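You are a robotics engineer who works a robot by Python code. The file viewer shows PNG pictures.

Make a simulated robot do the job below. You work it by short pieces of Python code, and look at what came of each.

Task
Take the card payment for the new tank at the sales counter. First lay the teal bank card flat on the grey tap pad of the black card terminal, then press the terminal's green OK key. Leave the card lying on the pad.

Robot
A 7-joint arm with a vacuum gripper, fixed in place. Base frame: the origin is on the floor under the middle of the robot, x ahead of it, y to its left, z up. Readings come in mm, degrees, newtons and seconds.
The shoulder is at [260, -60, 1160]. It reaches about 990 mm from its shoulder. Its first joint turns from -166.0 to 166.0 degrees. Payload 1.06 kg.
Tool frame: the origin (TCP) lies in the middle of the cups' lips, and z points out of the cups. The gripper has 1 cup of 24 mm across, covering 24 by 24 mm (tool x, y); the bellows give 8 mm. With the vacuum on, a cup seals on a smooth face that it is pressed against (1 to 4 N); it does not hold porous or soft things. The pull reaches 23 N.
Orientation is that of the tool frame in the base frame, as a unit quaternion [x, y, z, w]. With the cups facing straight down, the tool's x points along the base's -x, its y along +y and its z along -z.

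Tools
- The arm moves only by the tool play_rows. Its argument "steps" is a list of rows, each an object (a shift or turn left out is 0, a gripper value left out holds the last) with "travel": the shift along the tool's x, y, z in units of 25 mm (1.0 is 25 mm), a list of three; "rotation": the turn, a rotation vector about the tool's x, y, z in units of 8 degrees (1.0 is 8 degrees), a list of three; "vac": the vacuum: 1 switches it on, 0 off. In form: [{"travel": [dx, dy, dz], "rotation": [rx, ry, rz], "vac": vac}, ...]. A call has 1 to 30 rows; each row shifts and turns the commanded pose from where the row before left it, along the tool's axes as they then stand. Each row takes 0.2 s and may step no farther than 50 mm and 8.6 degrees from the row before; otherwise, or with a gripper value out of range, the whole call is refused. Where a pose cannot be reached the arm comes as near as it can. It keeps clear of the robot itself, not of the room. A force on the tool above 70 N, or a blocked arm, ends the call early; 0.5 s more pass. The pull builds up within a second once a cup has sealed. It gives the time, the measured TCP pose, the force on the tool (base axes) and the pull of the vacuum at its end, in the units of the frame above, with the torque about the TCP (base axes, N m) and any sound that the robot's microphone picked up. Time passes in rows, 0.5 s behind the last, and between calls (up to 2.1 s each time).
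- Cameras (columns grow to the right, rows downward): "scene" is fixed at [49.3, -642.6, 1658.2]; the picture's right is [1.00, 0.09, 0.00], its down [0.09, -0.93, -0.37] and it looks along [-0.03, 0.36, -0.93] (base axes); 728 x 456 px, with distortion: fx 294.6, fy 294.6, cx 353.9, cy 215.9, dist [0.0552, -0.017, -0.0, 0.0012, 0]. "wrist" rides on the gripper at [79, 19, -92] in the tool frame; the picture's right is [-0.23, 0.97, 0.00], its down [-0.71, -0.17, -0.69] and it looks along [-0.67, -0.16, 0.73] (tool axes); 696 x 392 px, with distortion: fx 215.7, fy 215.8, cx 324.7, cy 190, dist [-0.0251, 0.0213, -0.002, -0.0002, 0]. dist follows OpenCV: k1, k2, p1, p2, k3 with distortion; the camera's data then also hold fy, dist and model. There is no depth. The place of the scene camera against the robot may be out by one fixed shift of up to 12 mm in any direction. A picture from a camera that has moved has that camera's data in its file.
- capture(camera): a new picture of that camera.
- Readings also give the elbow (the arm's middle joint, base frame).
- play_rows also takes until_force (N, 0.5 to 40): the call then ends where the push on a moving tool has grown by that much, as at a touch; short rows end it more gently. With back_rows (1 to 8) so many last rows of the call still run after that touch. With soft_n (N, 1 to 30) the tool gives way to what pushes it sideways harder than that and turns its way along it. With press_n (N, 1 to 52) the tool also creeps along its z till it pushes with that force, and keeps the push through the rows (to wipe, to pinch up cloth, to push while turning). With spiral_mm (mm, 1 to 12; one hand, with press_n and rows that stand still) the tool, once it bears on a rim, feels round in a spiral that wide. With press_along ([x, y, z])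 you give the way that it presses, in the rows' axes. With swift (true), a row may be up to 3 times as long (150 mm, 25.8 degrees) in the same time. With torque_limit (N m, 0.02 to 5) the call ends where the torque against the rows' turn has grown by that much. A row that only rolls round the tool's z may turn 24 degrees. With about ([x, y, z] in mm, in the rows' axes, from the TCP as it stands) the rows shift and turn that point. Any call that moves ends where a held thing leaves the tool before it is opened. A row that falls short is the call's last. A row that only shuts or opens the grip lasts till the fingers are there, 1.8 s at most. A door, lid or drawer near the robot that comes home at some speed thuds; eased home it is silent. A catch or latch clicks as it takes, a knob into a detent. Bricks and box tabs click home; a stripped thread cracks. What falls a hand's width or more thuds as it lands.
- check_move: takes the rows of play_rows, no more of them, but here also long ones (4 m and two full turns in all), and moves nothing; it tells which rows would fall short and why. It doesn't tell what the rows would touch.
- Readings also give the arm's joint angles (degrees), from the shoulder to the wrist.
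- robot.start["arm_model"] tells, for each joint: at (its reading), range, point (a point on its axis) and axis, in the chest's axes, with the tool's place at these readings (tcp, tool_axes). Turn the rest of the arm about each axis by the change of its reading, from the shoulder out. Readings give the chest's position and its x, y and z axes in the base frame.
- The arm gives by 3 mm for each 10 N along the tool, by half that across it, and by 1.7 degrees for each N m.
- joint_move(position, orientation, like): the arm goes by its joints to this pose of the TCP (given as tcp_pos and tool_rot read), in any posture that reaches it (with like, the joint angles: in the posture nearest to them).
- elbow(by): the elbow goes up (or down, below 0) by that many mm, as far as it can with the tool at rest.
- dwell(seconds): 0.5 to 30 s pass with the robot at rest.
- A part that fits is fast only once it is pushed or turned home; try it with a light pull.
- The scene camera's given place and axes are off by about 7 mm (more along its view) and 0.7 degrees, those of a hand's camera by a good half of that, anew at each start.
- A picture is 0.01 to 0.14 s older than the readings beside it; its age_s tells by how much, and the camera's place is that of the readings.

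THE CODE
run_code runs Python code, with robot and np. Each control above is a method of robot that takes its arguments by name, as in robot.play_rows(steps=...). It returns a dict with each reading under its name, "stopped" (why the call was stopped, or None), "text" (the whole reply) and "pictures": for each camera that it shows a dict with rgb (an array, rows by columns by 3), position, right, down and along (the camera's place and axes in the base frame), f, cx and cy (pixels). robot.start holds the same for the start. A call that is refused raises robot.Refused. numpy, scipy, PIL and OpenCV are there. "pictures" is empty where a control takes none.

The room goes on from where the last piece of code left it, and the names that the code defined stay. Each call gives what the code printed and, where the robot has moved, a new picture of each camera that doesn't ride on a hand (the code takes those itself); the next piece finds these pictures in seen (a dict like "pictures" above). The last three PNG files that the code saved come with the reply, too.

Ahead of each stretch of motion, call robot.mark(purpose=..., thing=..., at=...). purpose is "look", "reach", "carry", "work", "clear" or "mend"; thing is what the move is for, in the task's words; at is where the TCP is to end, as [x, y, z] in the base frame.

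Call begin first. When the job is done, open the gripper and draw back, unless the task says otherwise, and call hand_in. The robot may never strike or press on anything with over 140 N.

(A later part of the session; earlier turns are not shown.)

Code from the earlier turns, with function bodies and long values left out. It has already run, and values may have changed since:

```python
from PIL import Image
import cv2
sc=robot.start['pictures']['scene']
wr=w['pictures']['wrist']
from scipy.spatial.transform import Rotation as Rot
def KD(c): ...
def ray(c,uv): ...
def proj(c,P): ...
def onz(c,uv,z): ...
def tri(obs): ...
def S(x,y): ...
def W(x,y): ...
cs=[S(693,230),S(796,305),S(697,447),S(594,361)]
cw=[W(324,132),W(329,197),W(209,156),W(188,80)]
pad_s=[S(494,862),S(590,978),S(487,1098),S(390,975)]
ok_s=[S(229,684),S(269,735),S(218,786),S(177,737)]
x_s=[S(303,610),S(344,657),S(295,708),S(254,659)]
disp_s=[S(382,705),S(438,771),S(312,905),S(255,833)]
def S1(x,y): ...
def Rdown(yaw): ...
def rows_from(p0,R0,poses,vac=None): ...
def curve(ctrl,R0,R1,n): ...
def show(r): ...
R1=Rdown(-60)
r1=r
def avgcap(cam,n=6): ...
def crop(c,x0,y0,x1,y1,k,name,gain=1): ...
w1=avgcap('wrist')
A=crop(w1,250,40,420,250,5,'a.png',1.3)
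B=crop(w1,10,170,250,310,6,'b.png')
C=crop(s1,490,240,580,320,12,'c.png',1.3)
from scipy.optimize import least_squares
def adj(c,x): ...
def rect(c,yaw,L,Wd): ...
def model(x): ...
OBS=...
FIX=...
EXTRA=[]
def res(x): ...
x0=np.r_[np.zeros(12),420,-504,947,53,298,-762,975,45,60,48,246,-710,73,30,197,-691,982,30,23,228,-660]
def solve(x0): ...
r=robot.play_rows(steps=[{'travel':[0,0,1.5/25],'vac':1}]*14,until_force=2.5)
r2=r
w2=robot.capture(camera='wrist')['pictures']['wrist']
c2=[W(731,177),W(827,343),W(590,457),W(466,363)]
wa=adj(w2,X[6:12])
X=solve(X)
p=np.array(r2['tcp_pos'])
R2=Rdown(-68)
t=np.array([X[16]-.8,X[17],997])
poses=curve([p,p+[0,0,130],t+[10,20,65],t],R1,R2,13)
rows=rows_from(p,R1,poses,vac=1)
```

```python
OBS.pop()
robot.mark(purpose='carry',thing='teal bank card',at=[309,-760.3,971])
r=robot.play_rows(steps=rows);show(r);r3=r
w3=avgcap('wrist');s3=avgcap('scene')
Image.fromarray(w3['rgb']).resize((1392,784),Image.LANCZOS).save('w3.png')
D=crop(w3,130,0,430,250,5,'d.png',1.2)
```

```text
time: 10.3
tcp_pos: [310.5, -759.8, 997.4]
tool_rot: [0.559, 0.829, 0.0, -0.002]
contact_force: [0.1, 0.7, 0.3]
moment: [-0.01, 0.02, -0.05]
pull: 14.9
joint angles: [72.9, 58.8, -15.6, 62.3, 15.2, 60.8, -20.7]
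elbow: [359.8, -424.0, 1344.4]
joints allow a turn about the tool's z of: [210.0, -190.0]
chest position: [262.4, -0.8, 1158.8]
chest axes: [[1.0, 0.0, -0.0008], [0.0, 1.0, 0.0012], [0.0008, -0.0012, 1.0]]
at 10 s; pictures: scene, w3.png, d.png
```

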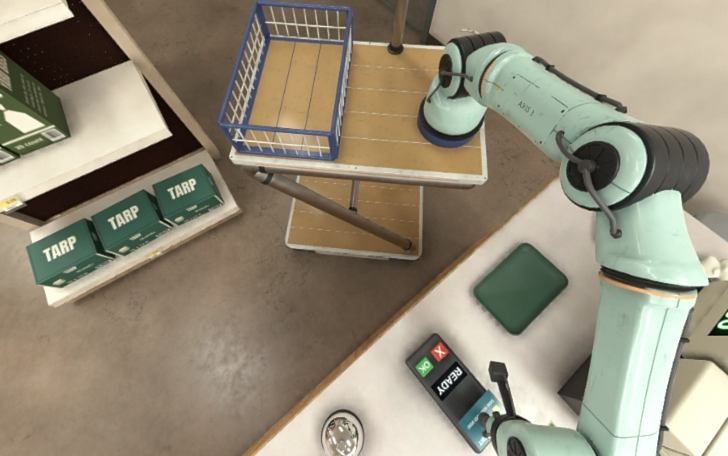

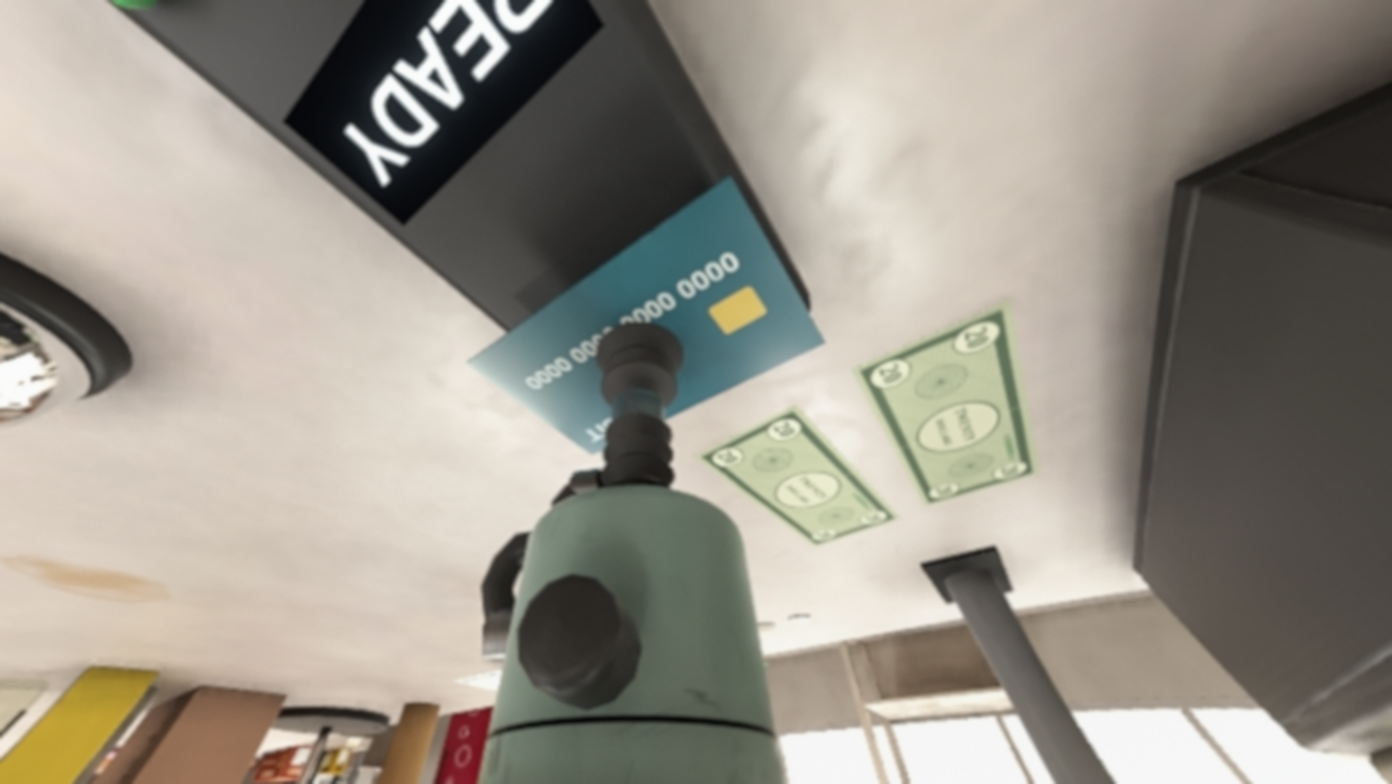

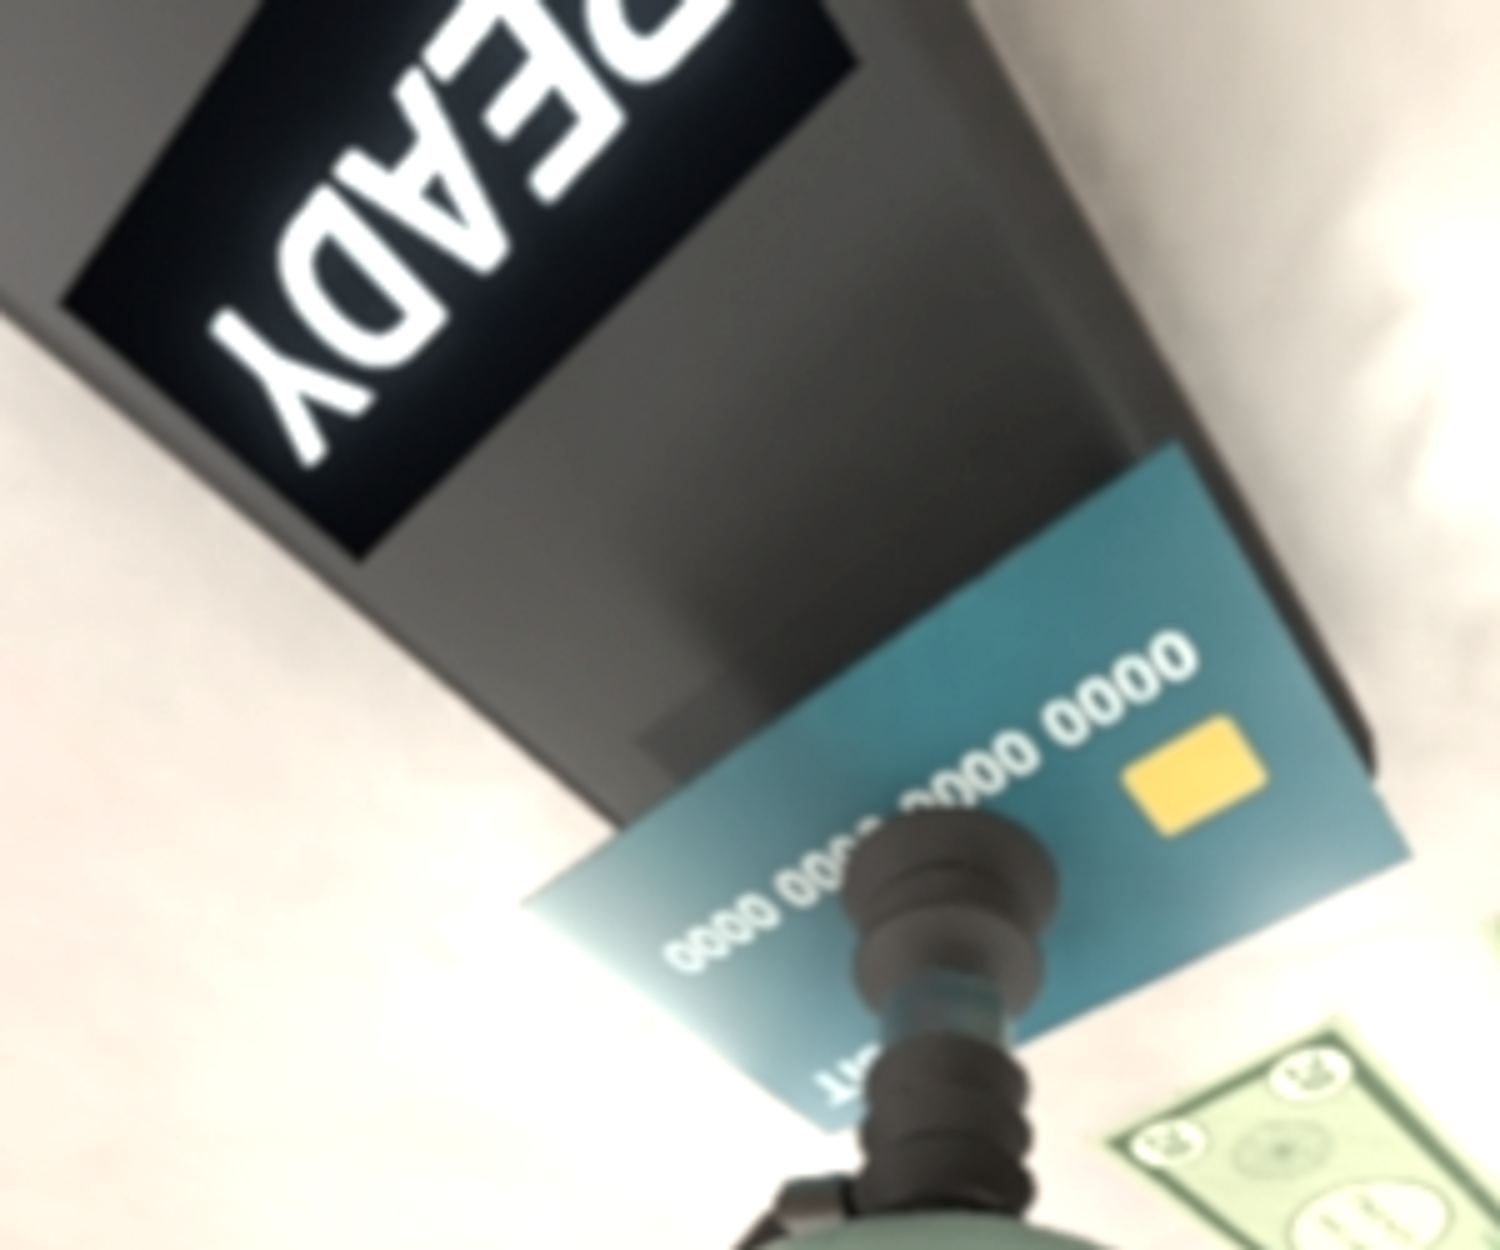

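```python
OBS.append(('w',w3,'disp',[None,D(861,62),D(358,564),D(57,301)]))
OBS.append(('w',w3,'pad',[None,None,None,D(634,741)]))
X=solve(X)
wa=adj(w3,X[6:12]);c3=[D(1177,438),D(1414,856),D(828,1138),D(518,903)]
for z in (997,998.5,1000):
    Q=np.array([onz(wa,p,z) for p in c3]);E=np.roll(Q,-1,0)-Q
    print(z,Q.mean(0),np.linalg.norm(E,axis=1),np.degrees(np.arctan2(E[:,1],E[:,0])))
```

```text
rms 0.737283529339788 max 2.5088857254546126
scene [ 4.36 -2.19 -2.13 -0.09 -0.1  -0.39] [3.05 3.73 1.88 0.24 0.23 0.17]
wrist [ 1.35  1.87  4.79 -0.17  0.45  0.08] [0.32 0.34 1.24 0.1  0.08 0.07]
card [ 428.27 -499.91  944.61   52.88] [0.36 0.74 1.01 0.18]
pad [ 308.23 -761.97  969.91   44.91   59.64   49.47] [0.45 0.97 1.11 0.18 0.61 0.53]
disp [ 255.31 -709.12   73.52   31.37] [0.37 0.79 0.44 0.3 ]
ok [ 203.75 -689.86  976.95   29.82   22.81] [0.51 0.9  1.02 0.47 0.29]
x [ 234.99 -658.4 ] [0.48 0.87]
997 [ 310.28 -759.89  997.  ] [52.81 83.77 52.79 83.05] [ -45.32 -135.3   133.9    44.72]
998.5 [ 310.12 -758.66  998.5 ] [51.94 82.39 51.92 81.68] [ -45.32 -135.3   133.9    44.72]
1000 [ 309.96 -757.43 1000.  ] [51.07 81.01 51.05 80.31] [ -45.32 -135.3   133.9    44.72]
at 10 s; pictures: none, as the robot has not moved
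```

```python
robot.mark(purpose='carry',thing='teal bank card',at=[308.4,-761.2,970.5])
p=np.array(r3['tcp_pos']);t=np.array([308.8,-761.2,979])
poses=[(p+(t-p)*k,R2) for k in (.2,.47,.75,1)]
rows=rows_from(p,R2,poses,vac=1)+[{'travel':[0,0,2.5/25],'vac':1}]+[{'travel':[0,0,1.5/25],'vac':1}]*10
r=robot.play_rows(steps=rows,until_force=2.5);show(r);r4=r
w4=avgcap('wrist')
Image.fromarray(w4['rgb']).resize((1392,784),Image.LANCZOS).save('w4.png')
```

```text
time: 12.9
tcp_pos: [308.1, -762.6, 972.1]
tool_rot: [0.559, 0.829, 0.0, -0.002]
contact_force: [0.4, -0.9, 0.4]
moment: [0.01, -0.03, -0.01]
pull: 14.7
joint angles: [73.3, 60.8, -15.2, 62.2, 15.4, 58.9, -21.0]
elbow: [358.0, -426.1, 1328.1]
joints allow a turn about the tool's z of: [210.0, -190.0]
chest position: [262.4, -0.6, 1158.8]
chest axes: [[1.0, 0.0, -0.0007], [0.0, 1.0, 0.001], [0.0007, -0.001, 1.0]]
stopped in row 10: the force on the tool changed by as much as was asked; the commanded pose now lies on the row's line, as far along as the tool got
at 13 s; pictures: scene, w4.png
```

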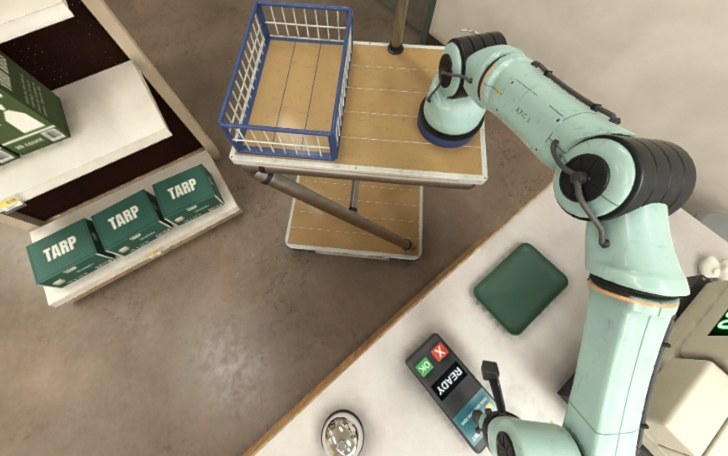

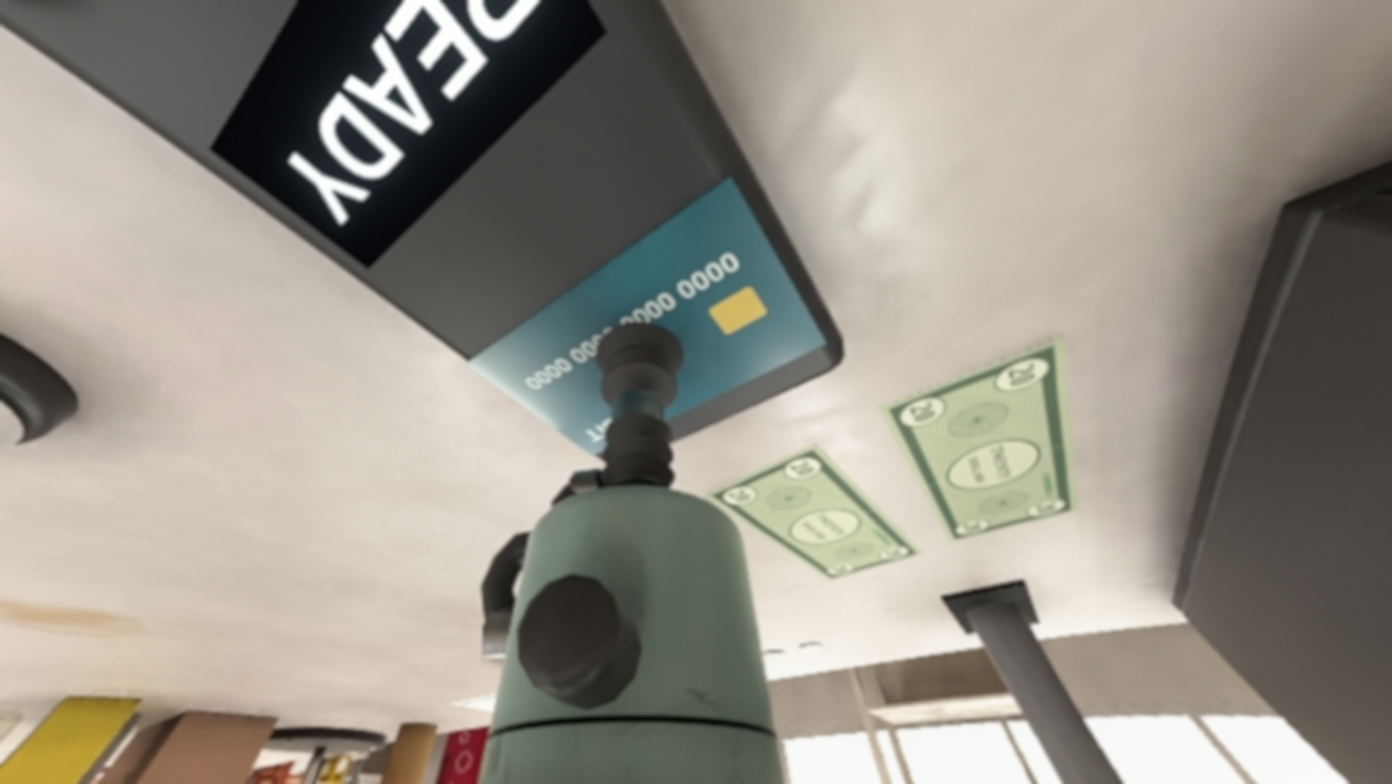

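```python
OBS.append(('w',w4,'disp',[None,W(607,32),W(368,268),W(210,149)]))
EXTRA.append(lambda x:(x[18]-970.8)/0.8)
X=solve(X)
p=np.array(r4['tcp_pos'])
robot.mark(purpose='clear',thing='teal bank card',at=p.tolist())
r=robot.play_rows(steps=[{'vac':0}]*2);print(r['pull'],r['contact_force'],r['tcp_pos'])
if r['pull']<0.6:
    p=np.array(r['tcp_pos']);t=np.array([X[26],X[27],994])
    robot.mark(purpose='reach',thing='green OK key',at=t.tolist())
    r=robot.play_rows(steps=rows_from(p,R2,curve([p,p+[0,0,65],t+[0,0,35],t],R2,R2,9),vac=0));show(r);r5=r
    w5=avgcap('wrist');s5=avgcap('scene')
    Image.fromarray(w5['rgb']).resize((1392,784),Image.LANCZOS).save('w5.png')
    F=crop(w5,260,70,460,240,6,'f.png',1.2)
    G=crop(s5,390,320,540,456,7,'g.png',1.1)
```

```text
rms 0.7697568763471484 max 2.3472687710184306
scene [ 5.22 -3.03 -1.96 -0.13 -0.14 -0.38] [3.03 3.7  1.86 0.24 0.23 0.17]
wrist [ 1.35  1.81  4.31 -0.22  0.46  0.07] [0.3  0.34 0.84 0.08 0.07 0.07]
card [ 428.23 -499.64  945.     52.91] [0.34 0.56 0.71 0.18]
pad [ 308.35 -761.44  970.65   44.91   59.62   49.44] [0.45 0.71 0.64 0.15 0.6  0.53]
disp [ 255.56 -708.65   73.97   31.47] [0.36 0.56 0.36 0.23]
ok [ 203.97 -689.42  977.52   29.79   22.79] [0.49 0.72 0.65 0.47 0.29]
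x [ 235.18 -657.97] [0.47 0.7 ]
0.0 [-0.6, 0.3, -0.4] [308.6, -763.0, 972.3]
time: 15.9
tcp_pos: [203.5, -689.4, 993.5]
tool_rot: [0.559, 0.829, 0.0, -0.002]
contact_force: [-0.3, 0.8, 0.0]
moment: [0.04, -0.01, 0.0]
pull: 0.1
joint angles: [78.6, 50.0, -17.1, 81.9, 16.9, 50.6, -32.7]
elbow: [315.8, -399.4, 1396.7]
joints allow a turn about the tool's z of: [230.0, -190.0]
chest position: [261.6, -1.9, 1159.2]
chest axes: [[1.0, 0.0, -0.0007], [0.0, 1.0, 0.0015], [0.0007, -0.0015, 1.0]]
at 16 s; pictures: scene, w5.png, f.png, g.png
```

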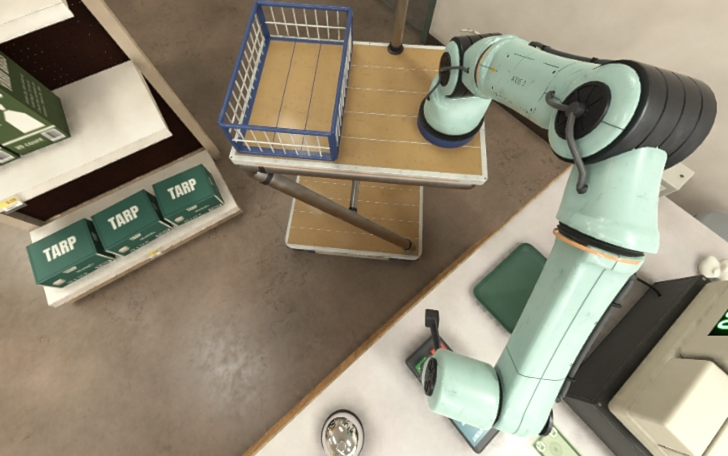

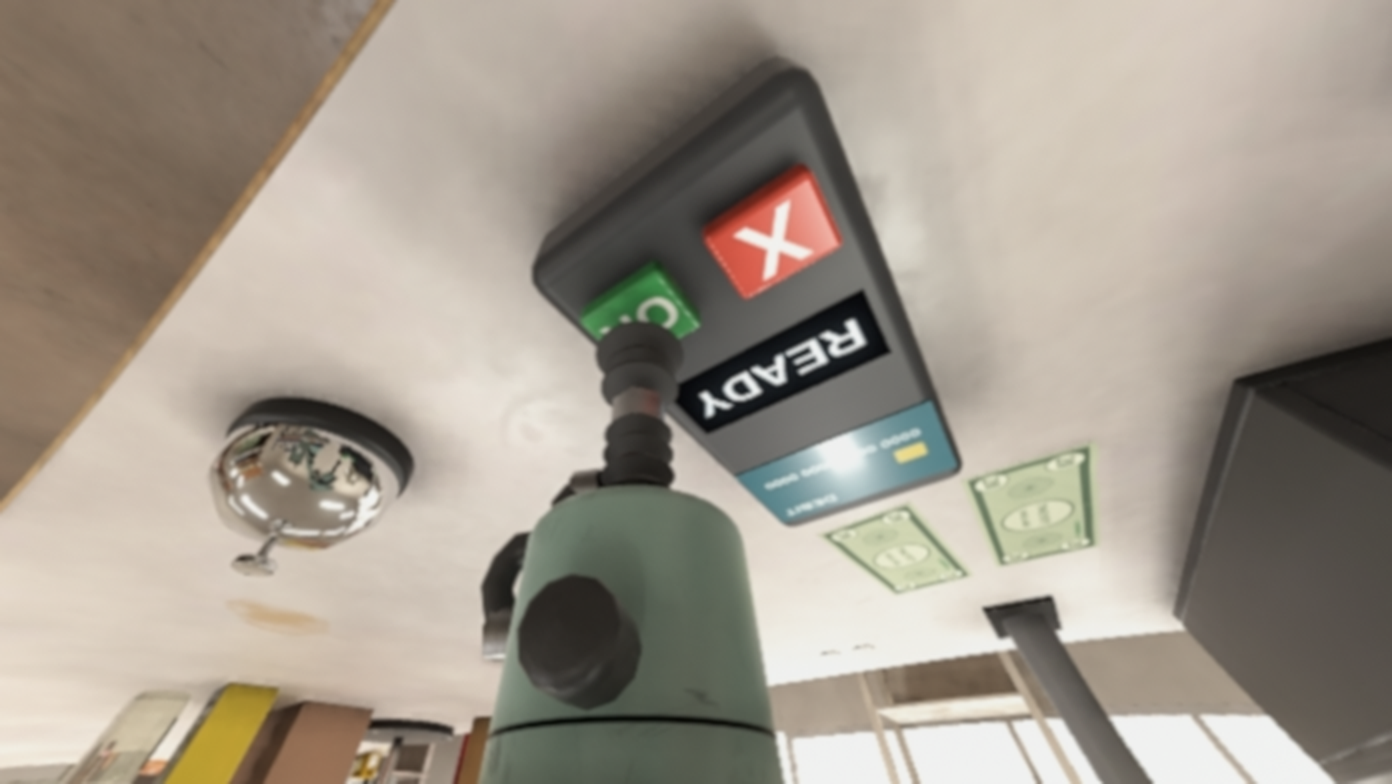

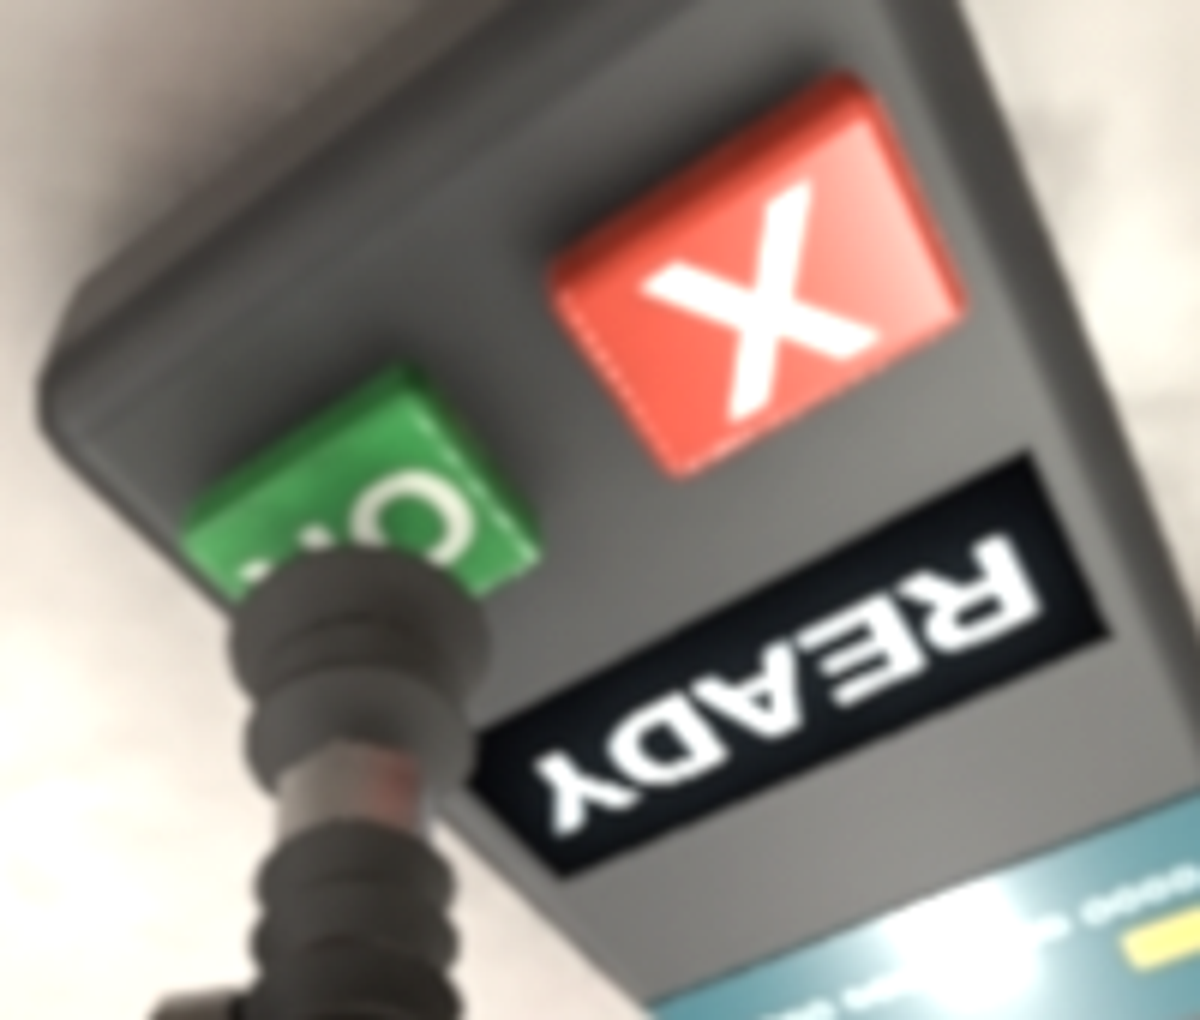

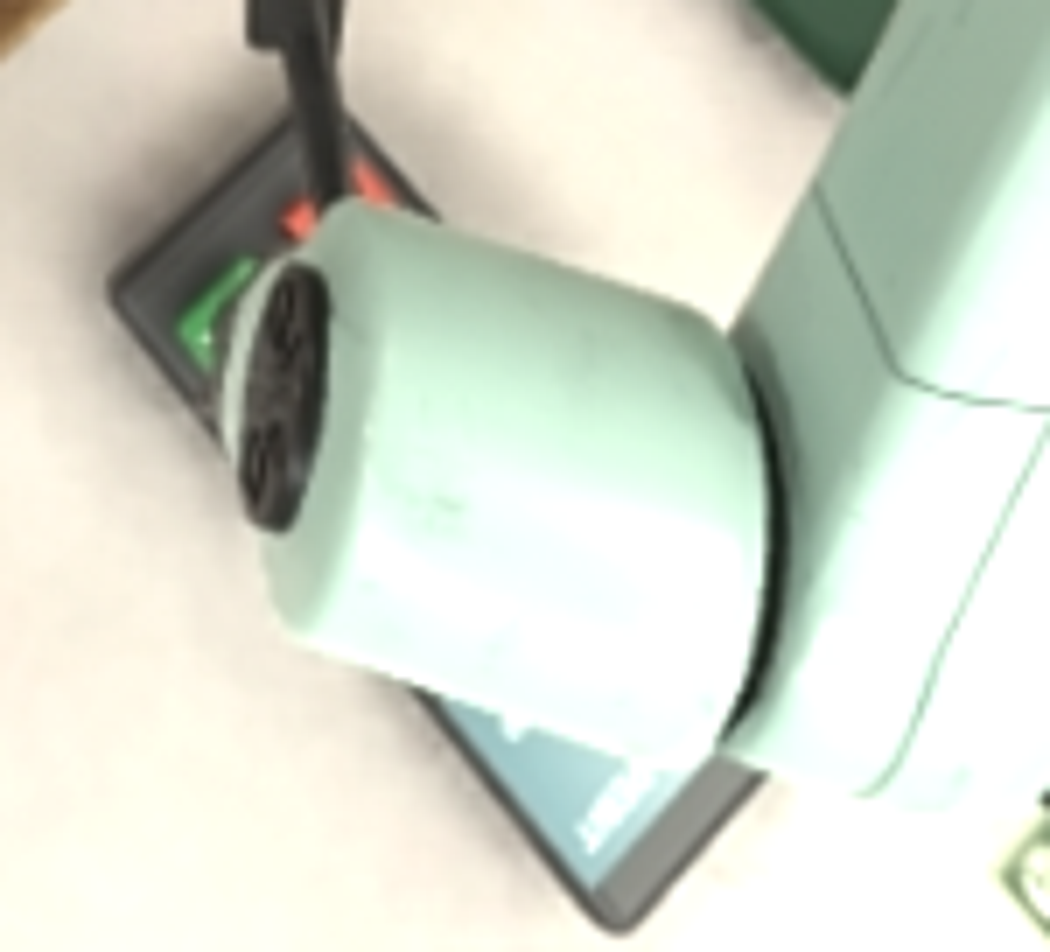

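```python
wa=adj(w5,X[6:12])
Q=np.array([onz(wa,p,X[28]) for p in (F(400,385),F(543,558),F(180,545))]);kc=(Q[1]+Q[2])/2
print(Q,kc)
p=np.array(r5['tcp_pos'])
assert np.linalg.norm(kc[:2]-p[:2])<3
robot.mark(purpose='work',thing='green OK key',at=[float(kc[0]),float(kc[1]),973])
t=np.r_[kc[:2],981]
rows=rows_from(p,R2,[(p+(t-p)*k,R2) for k in (.3,.67,1)],vac=0)+[{'travel':[0,0,1.5/25]}]*14+[{'travel':[0,0,-8/25]},{'travel':[0,0,-14/25]}]
r=robot.play_rows(steps=rows,until_force=9,back_rows=2);show(r);r6=r
w6=avgcap('wrist')
Image.fromarray(w6['rgb']).resize((1392,784),Image.LANCZOS).save('w6.png')
```

```text
[[ 205.46 -672.42  977.52]
 [ 223.1  -689.64  977.52]
 [ 186.12 -693.51  977.52]] [ 204.61 -691.58  977.52]
time: 20.2
tcp_pos: [204.4, -691.0, 990.9]
tool_rot: [0.559, 0.829, 0.0, -0.002]
contact_force: [0.1, 0.4, -0.7]
moment: [0.0, -0.01, -0.03]
pull: 0.1
joint angles: [78.7, 50.4, -16.9, 81.5, 16.8, 50.5, -32.5]
elbow: [318.6, -398.3, 1395.8]
joints allow a turn about the tool's z of: [230.0, -190.0]
a touch in row 15; it went on from row 18
chest position: [261.6, -1.9, 1159.2]
chest axes: [[1.0, 0.0, -0.0008], [0.0, 1.0, 0.0015], [0.0008, -0.0015, 1.0]]
heard: click
at 20 s; pictures: scene, w6.png
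```

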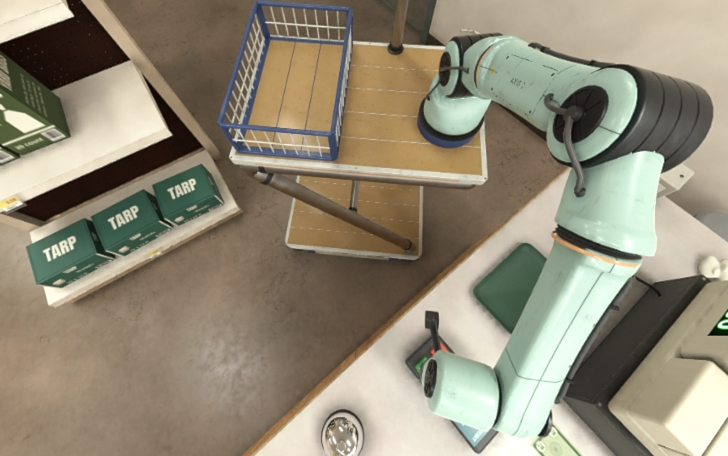

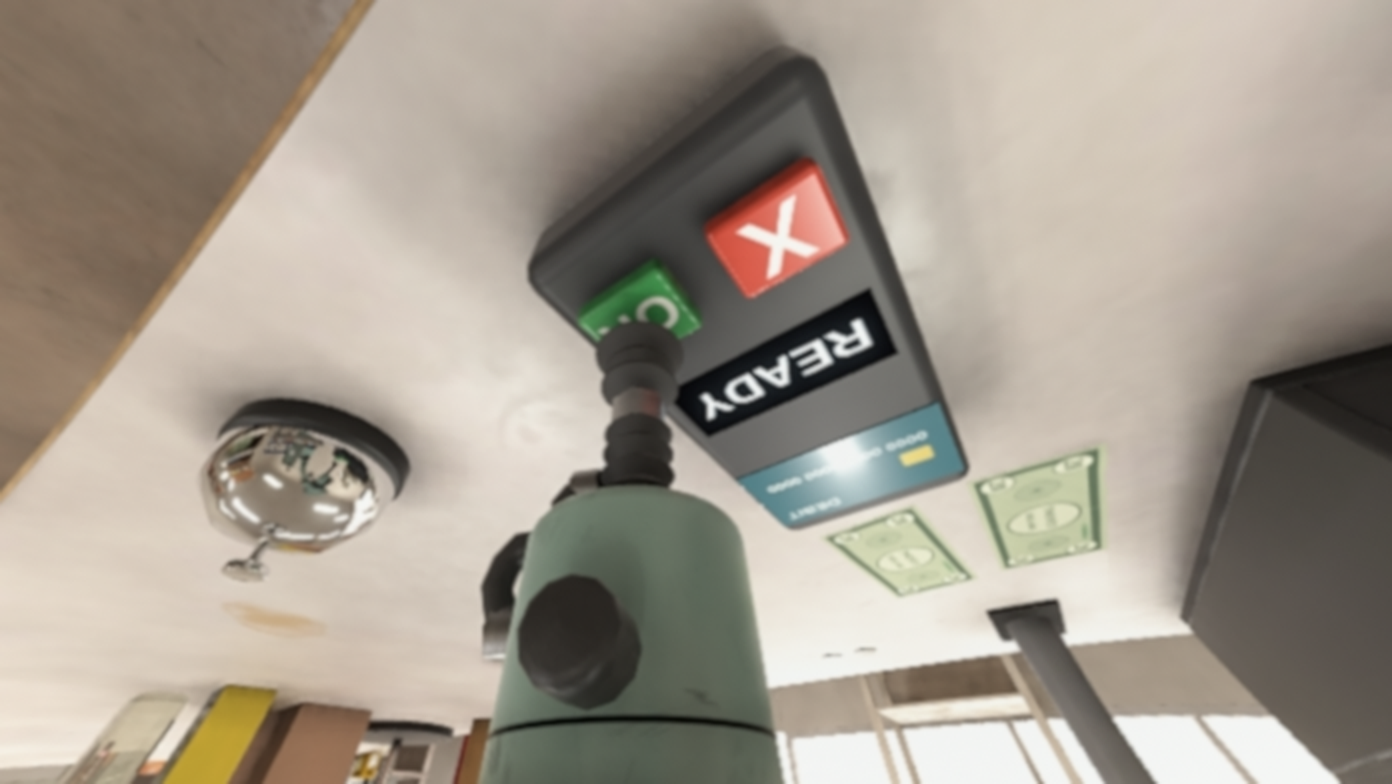

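```python
p=np.array(r6['tcp_pos']);t=np.array([275,-575,1140.])
robot.mark(purpose='clear',thing='card terminal',at=t.tolist())
r=robot.play_rows(steps=rows_from(p,R2,curve([p,p+[0,0,90],t],R2,R2,9),vac=0));show(r)
w7=avgcap('wrist');s7=avgcap('scene')
Image.fromarray(w7['rgb']).resize((1392,784),Image.LANCZOS).save('w7.png')
im=np.array(Image.fromarray(s7['rgb'][320:456,390:540]).resize((1050,952),Image.BICUBIC))
for pp in (pad_s,ok_s,x_s,disp_s):
    cv2.polylines(im,[np.int32([((u-390+.5)*7-.5,(v-320+.5)*7-.5) for u,v in pp])],True,(255,255,0),1)
Image.fromarray(im).save('s7.png')
```

```text
time: 22.5
tcp_pos: [275.6, -575.2, 1139.2]
tool_rot: [0.559, 0.829, 0.0, -0.002]
contact_force: [1.2, 0.1, -0.1]
moment: [-0.02, -0.01, -0.01]
pull: 0.1
joint angles: [63.1, 25.1, -23.2, 102.5, 11.7, 54.8, -23.1]
elbow: [340.5, -253.1, 1517.4]
joints allow a turn about the tool's z of: [230.0, -210.0]
chest position: [262.0, -0.7, 1159.8]
chest axes: [[1.0, 0.0, -0.0008], [0.0, 1.0, 0.0011], [0.0008, -0.0011, 1.0]]
at 22 s; pictures: scene, w7.png, s7.png
```

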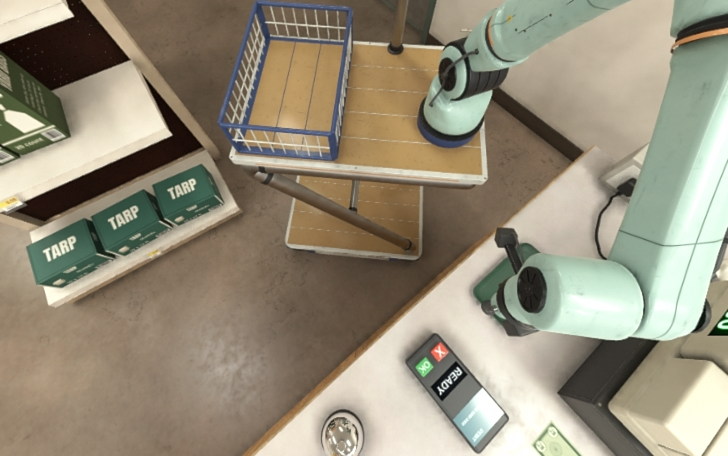

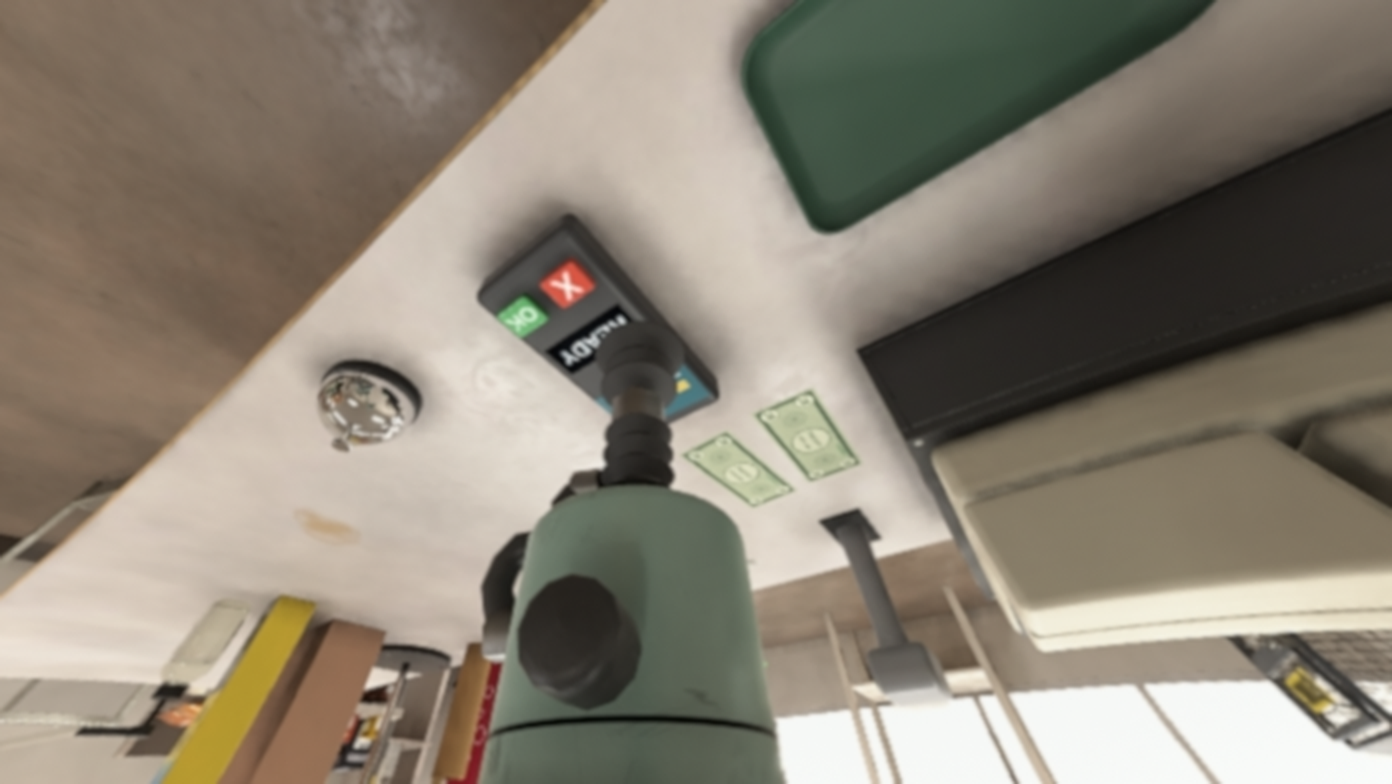

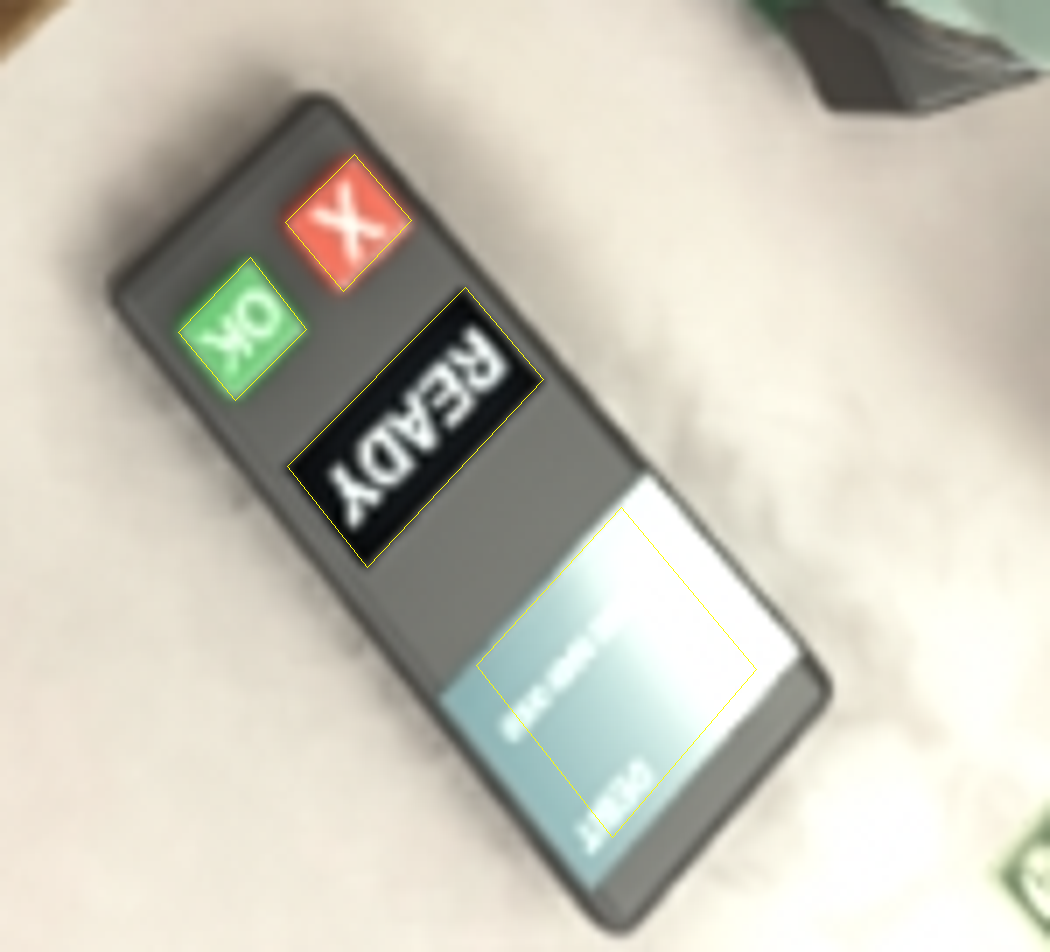

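Request:
hand_in()

```text
Handed in.
```

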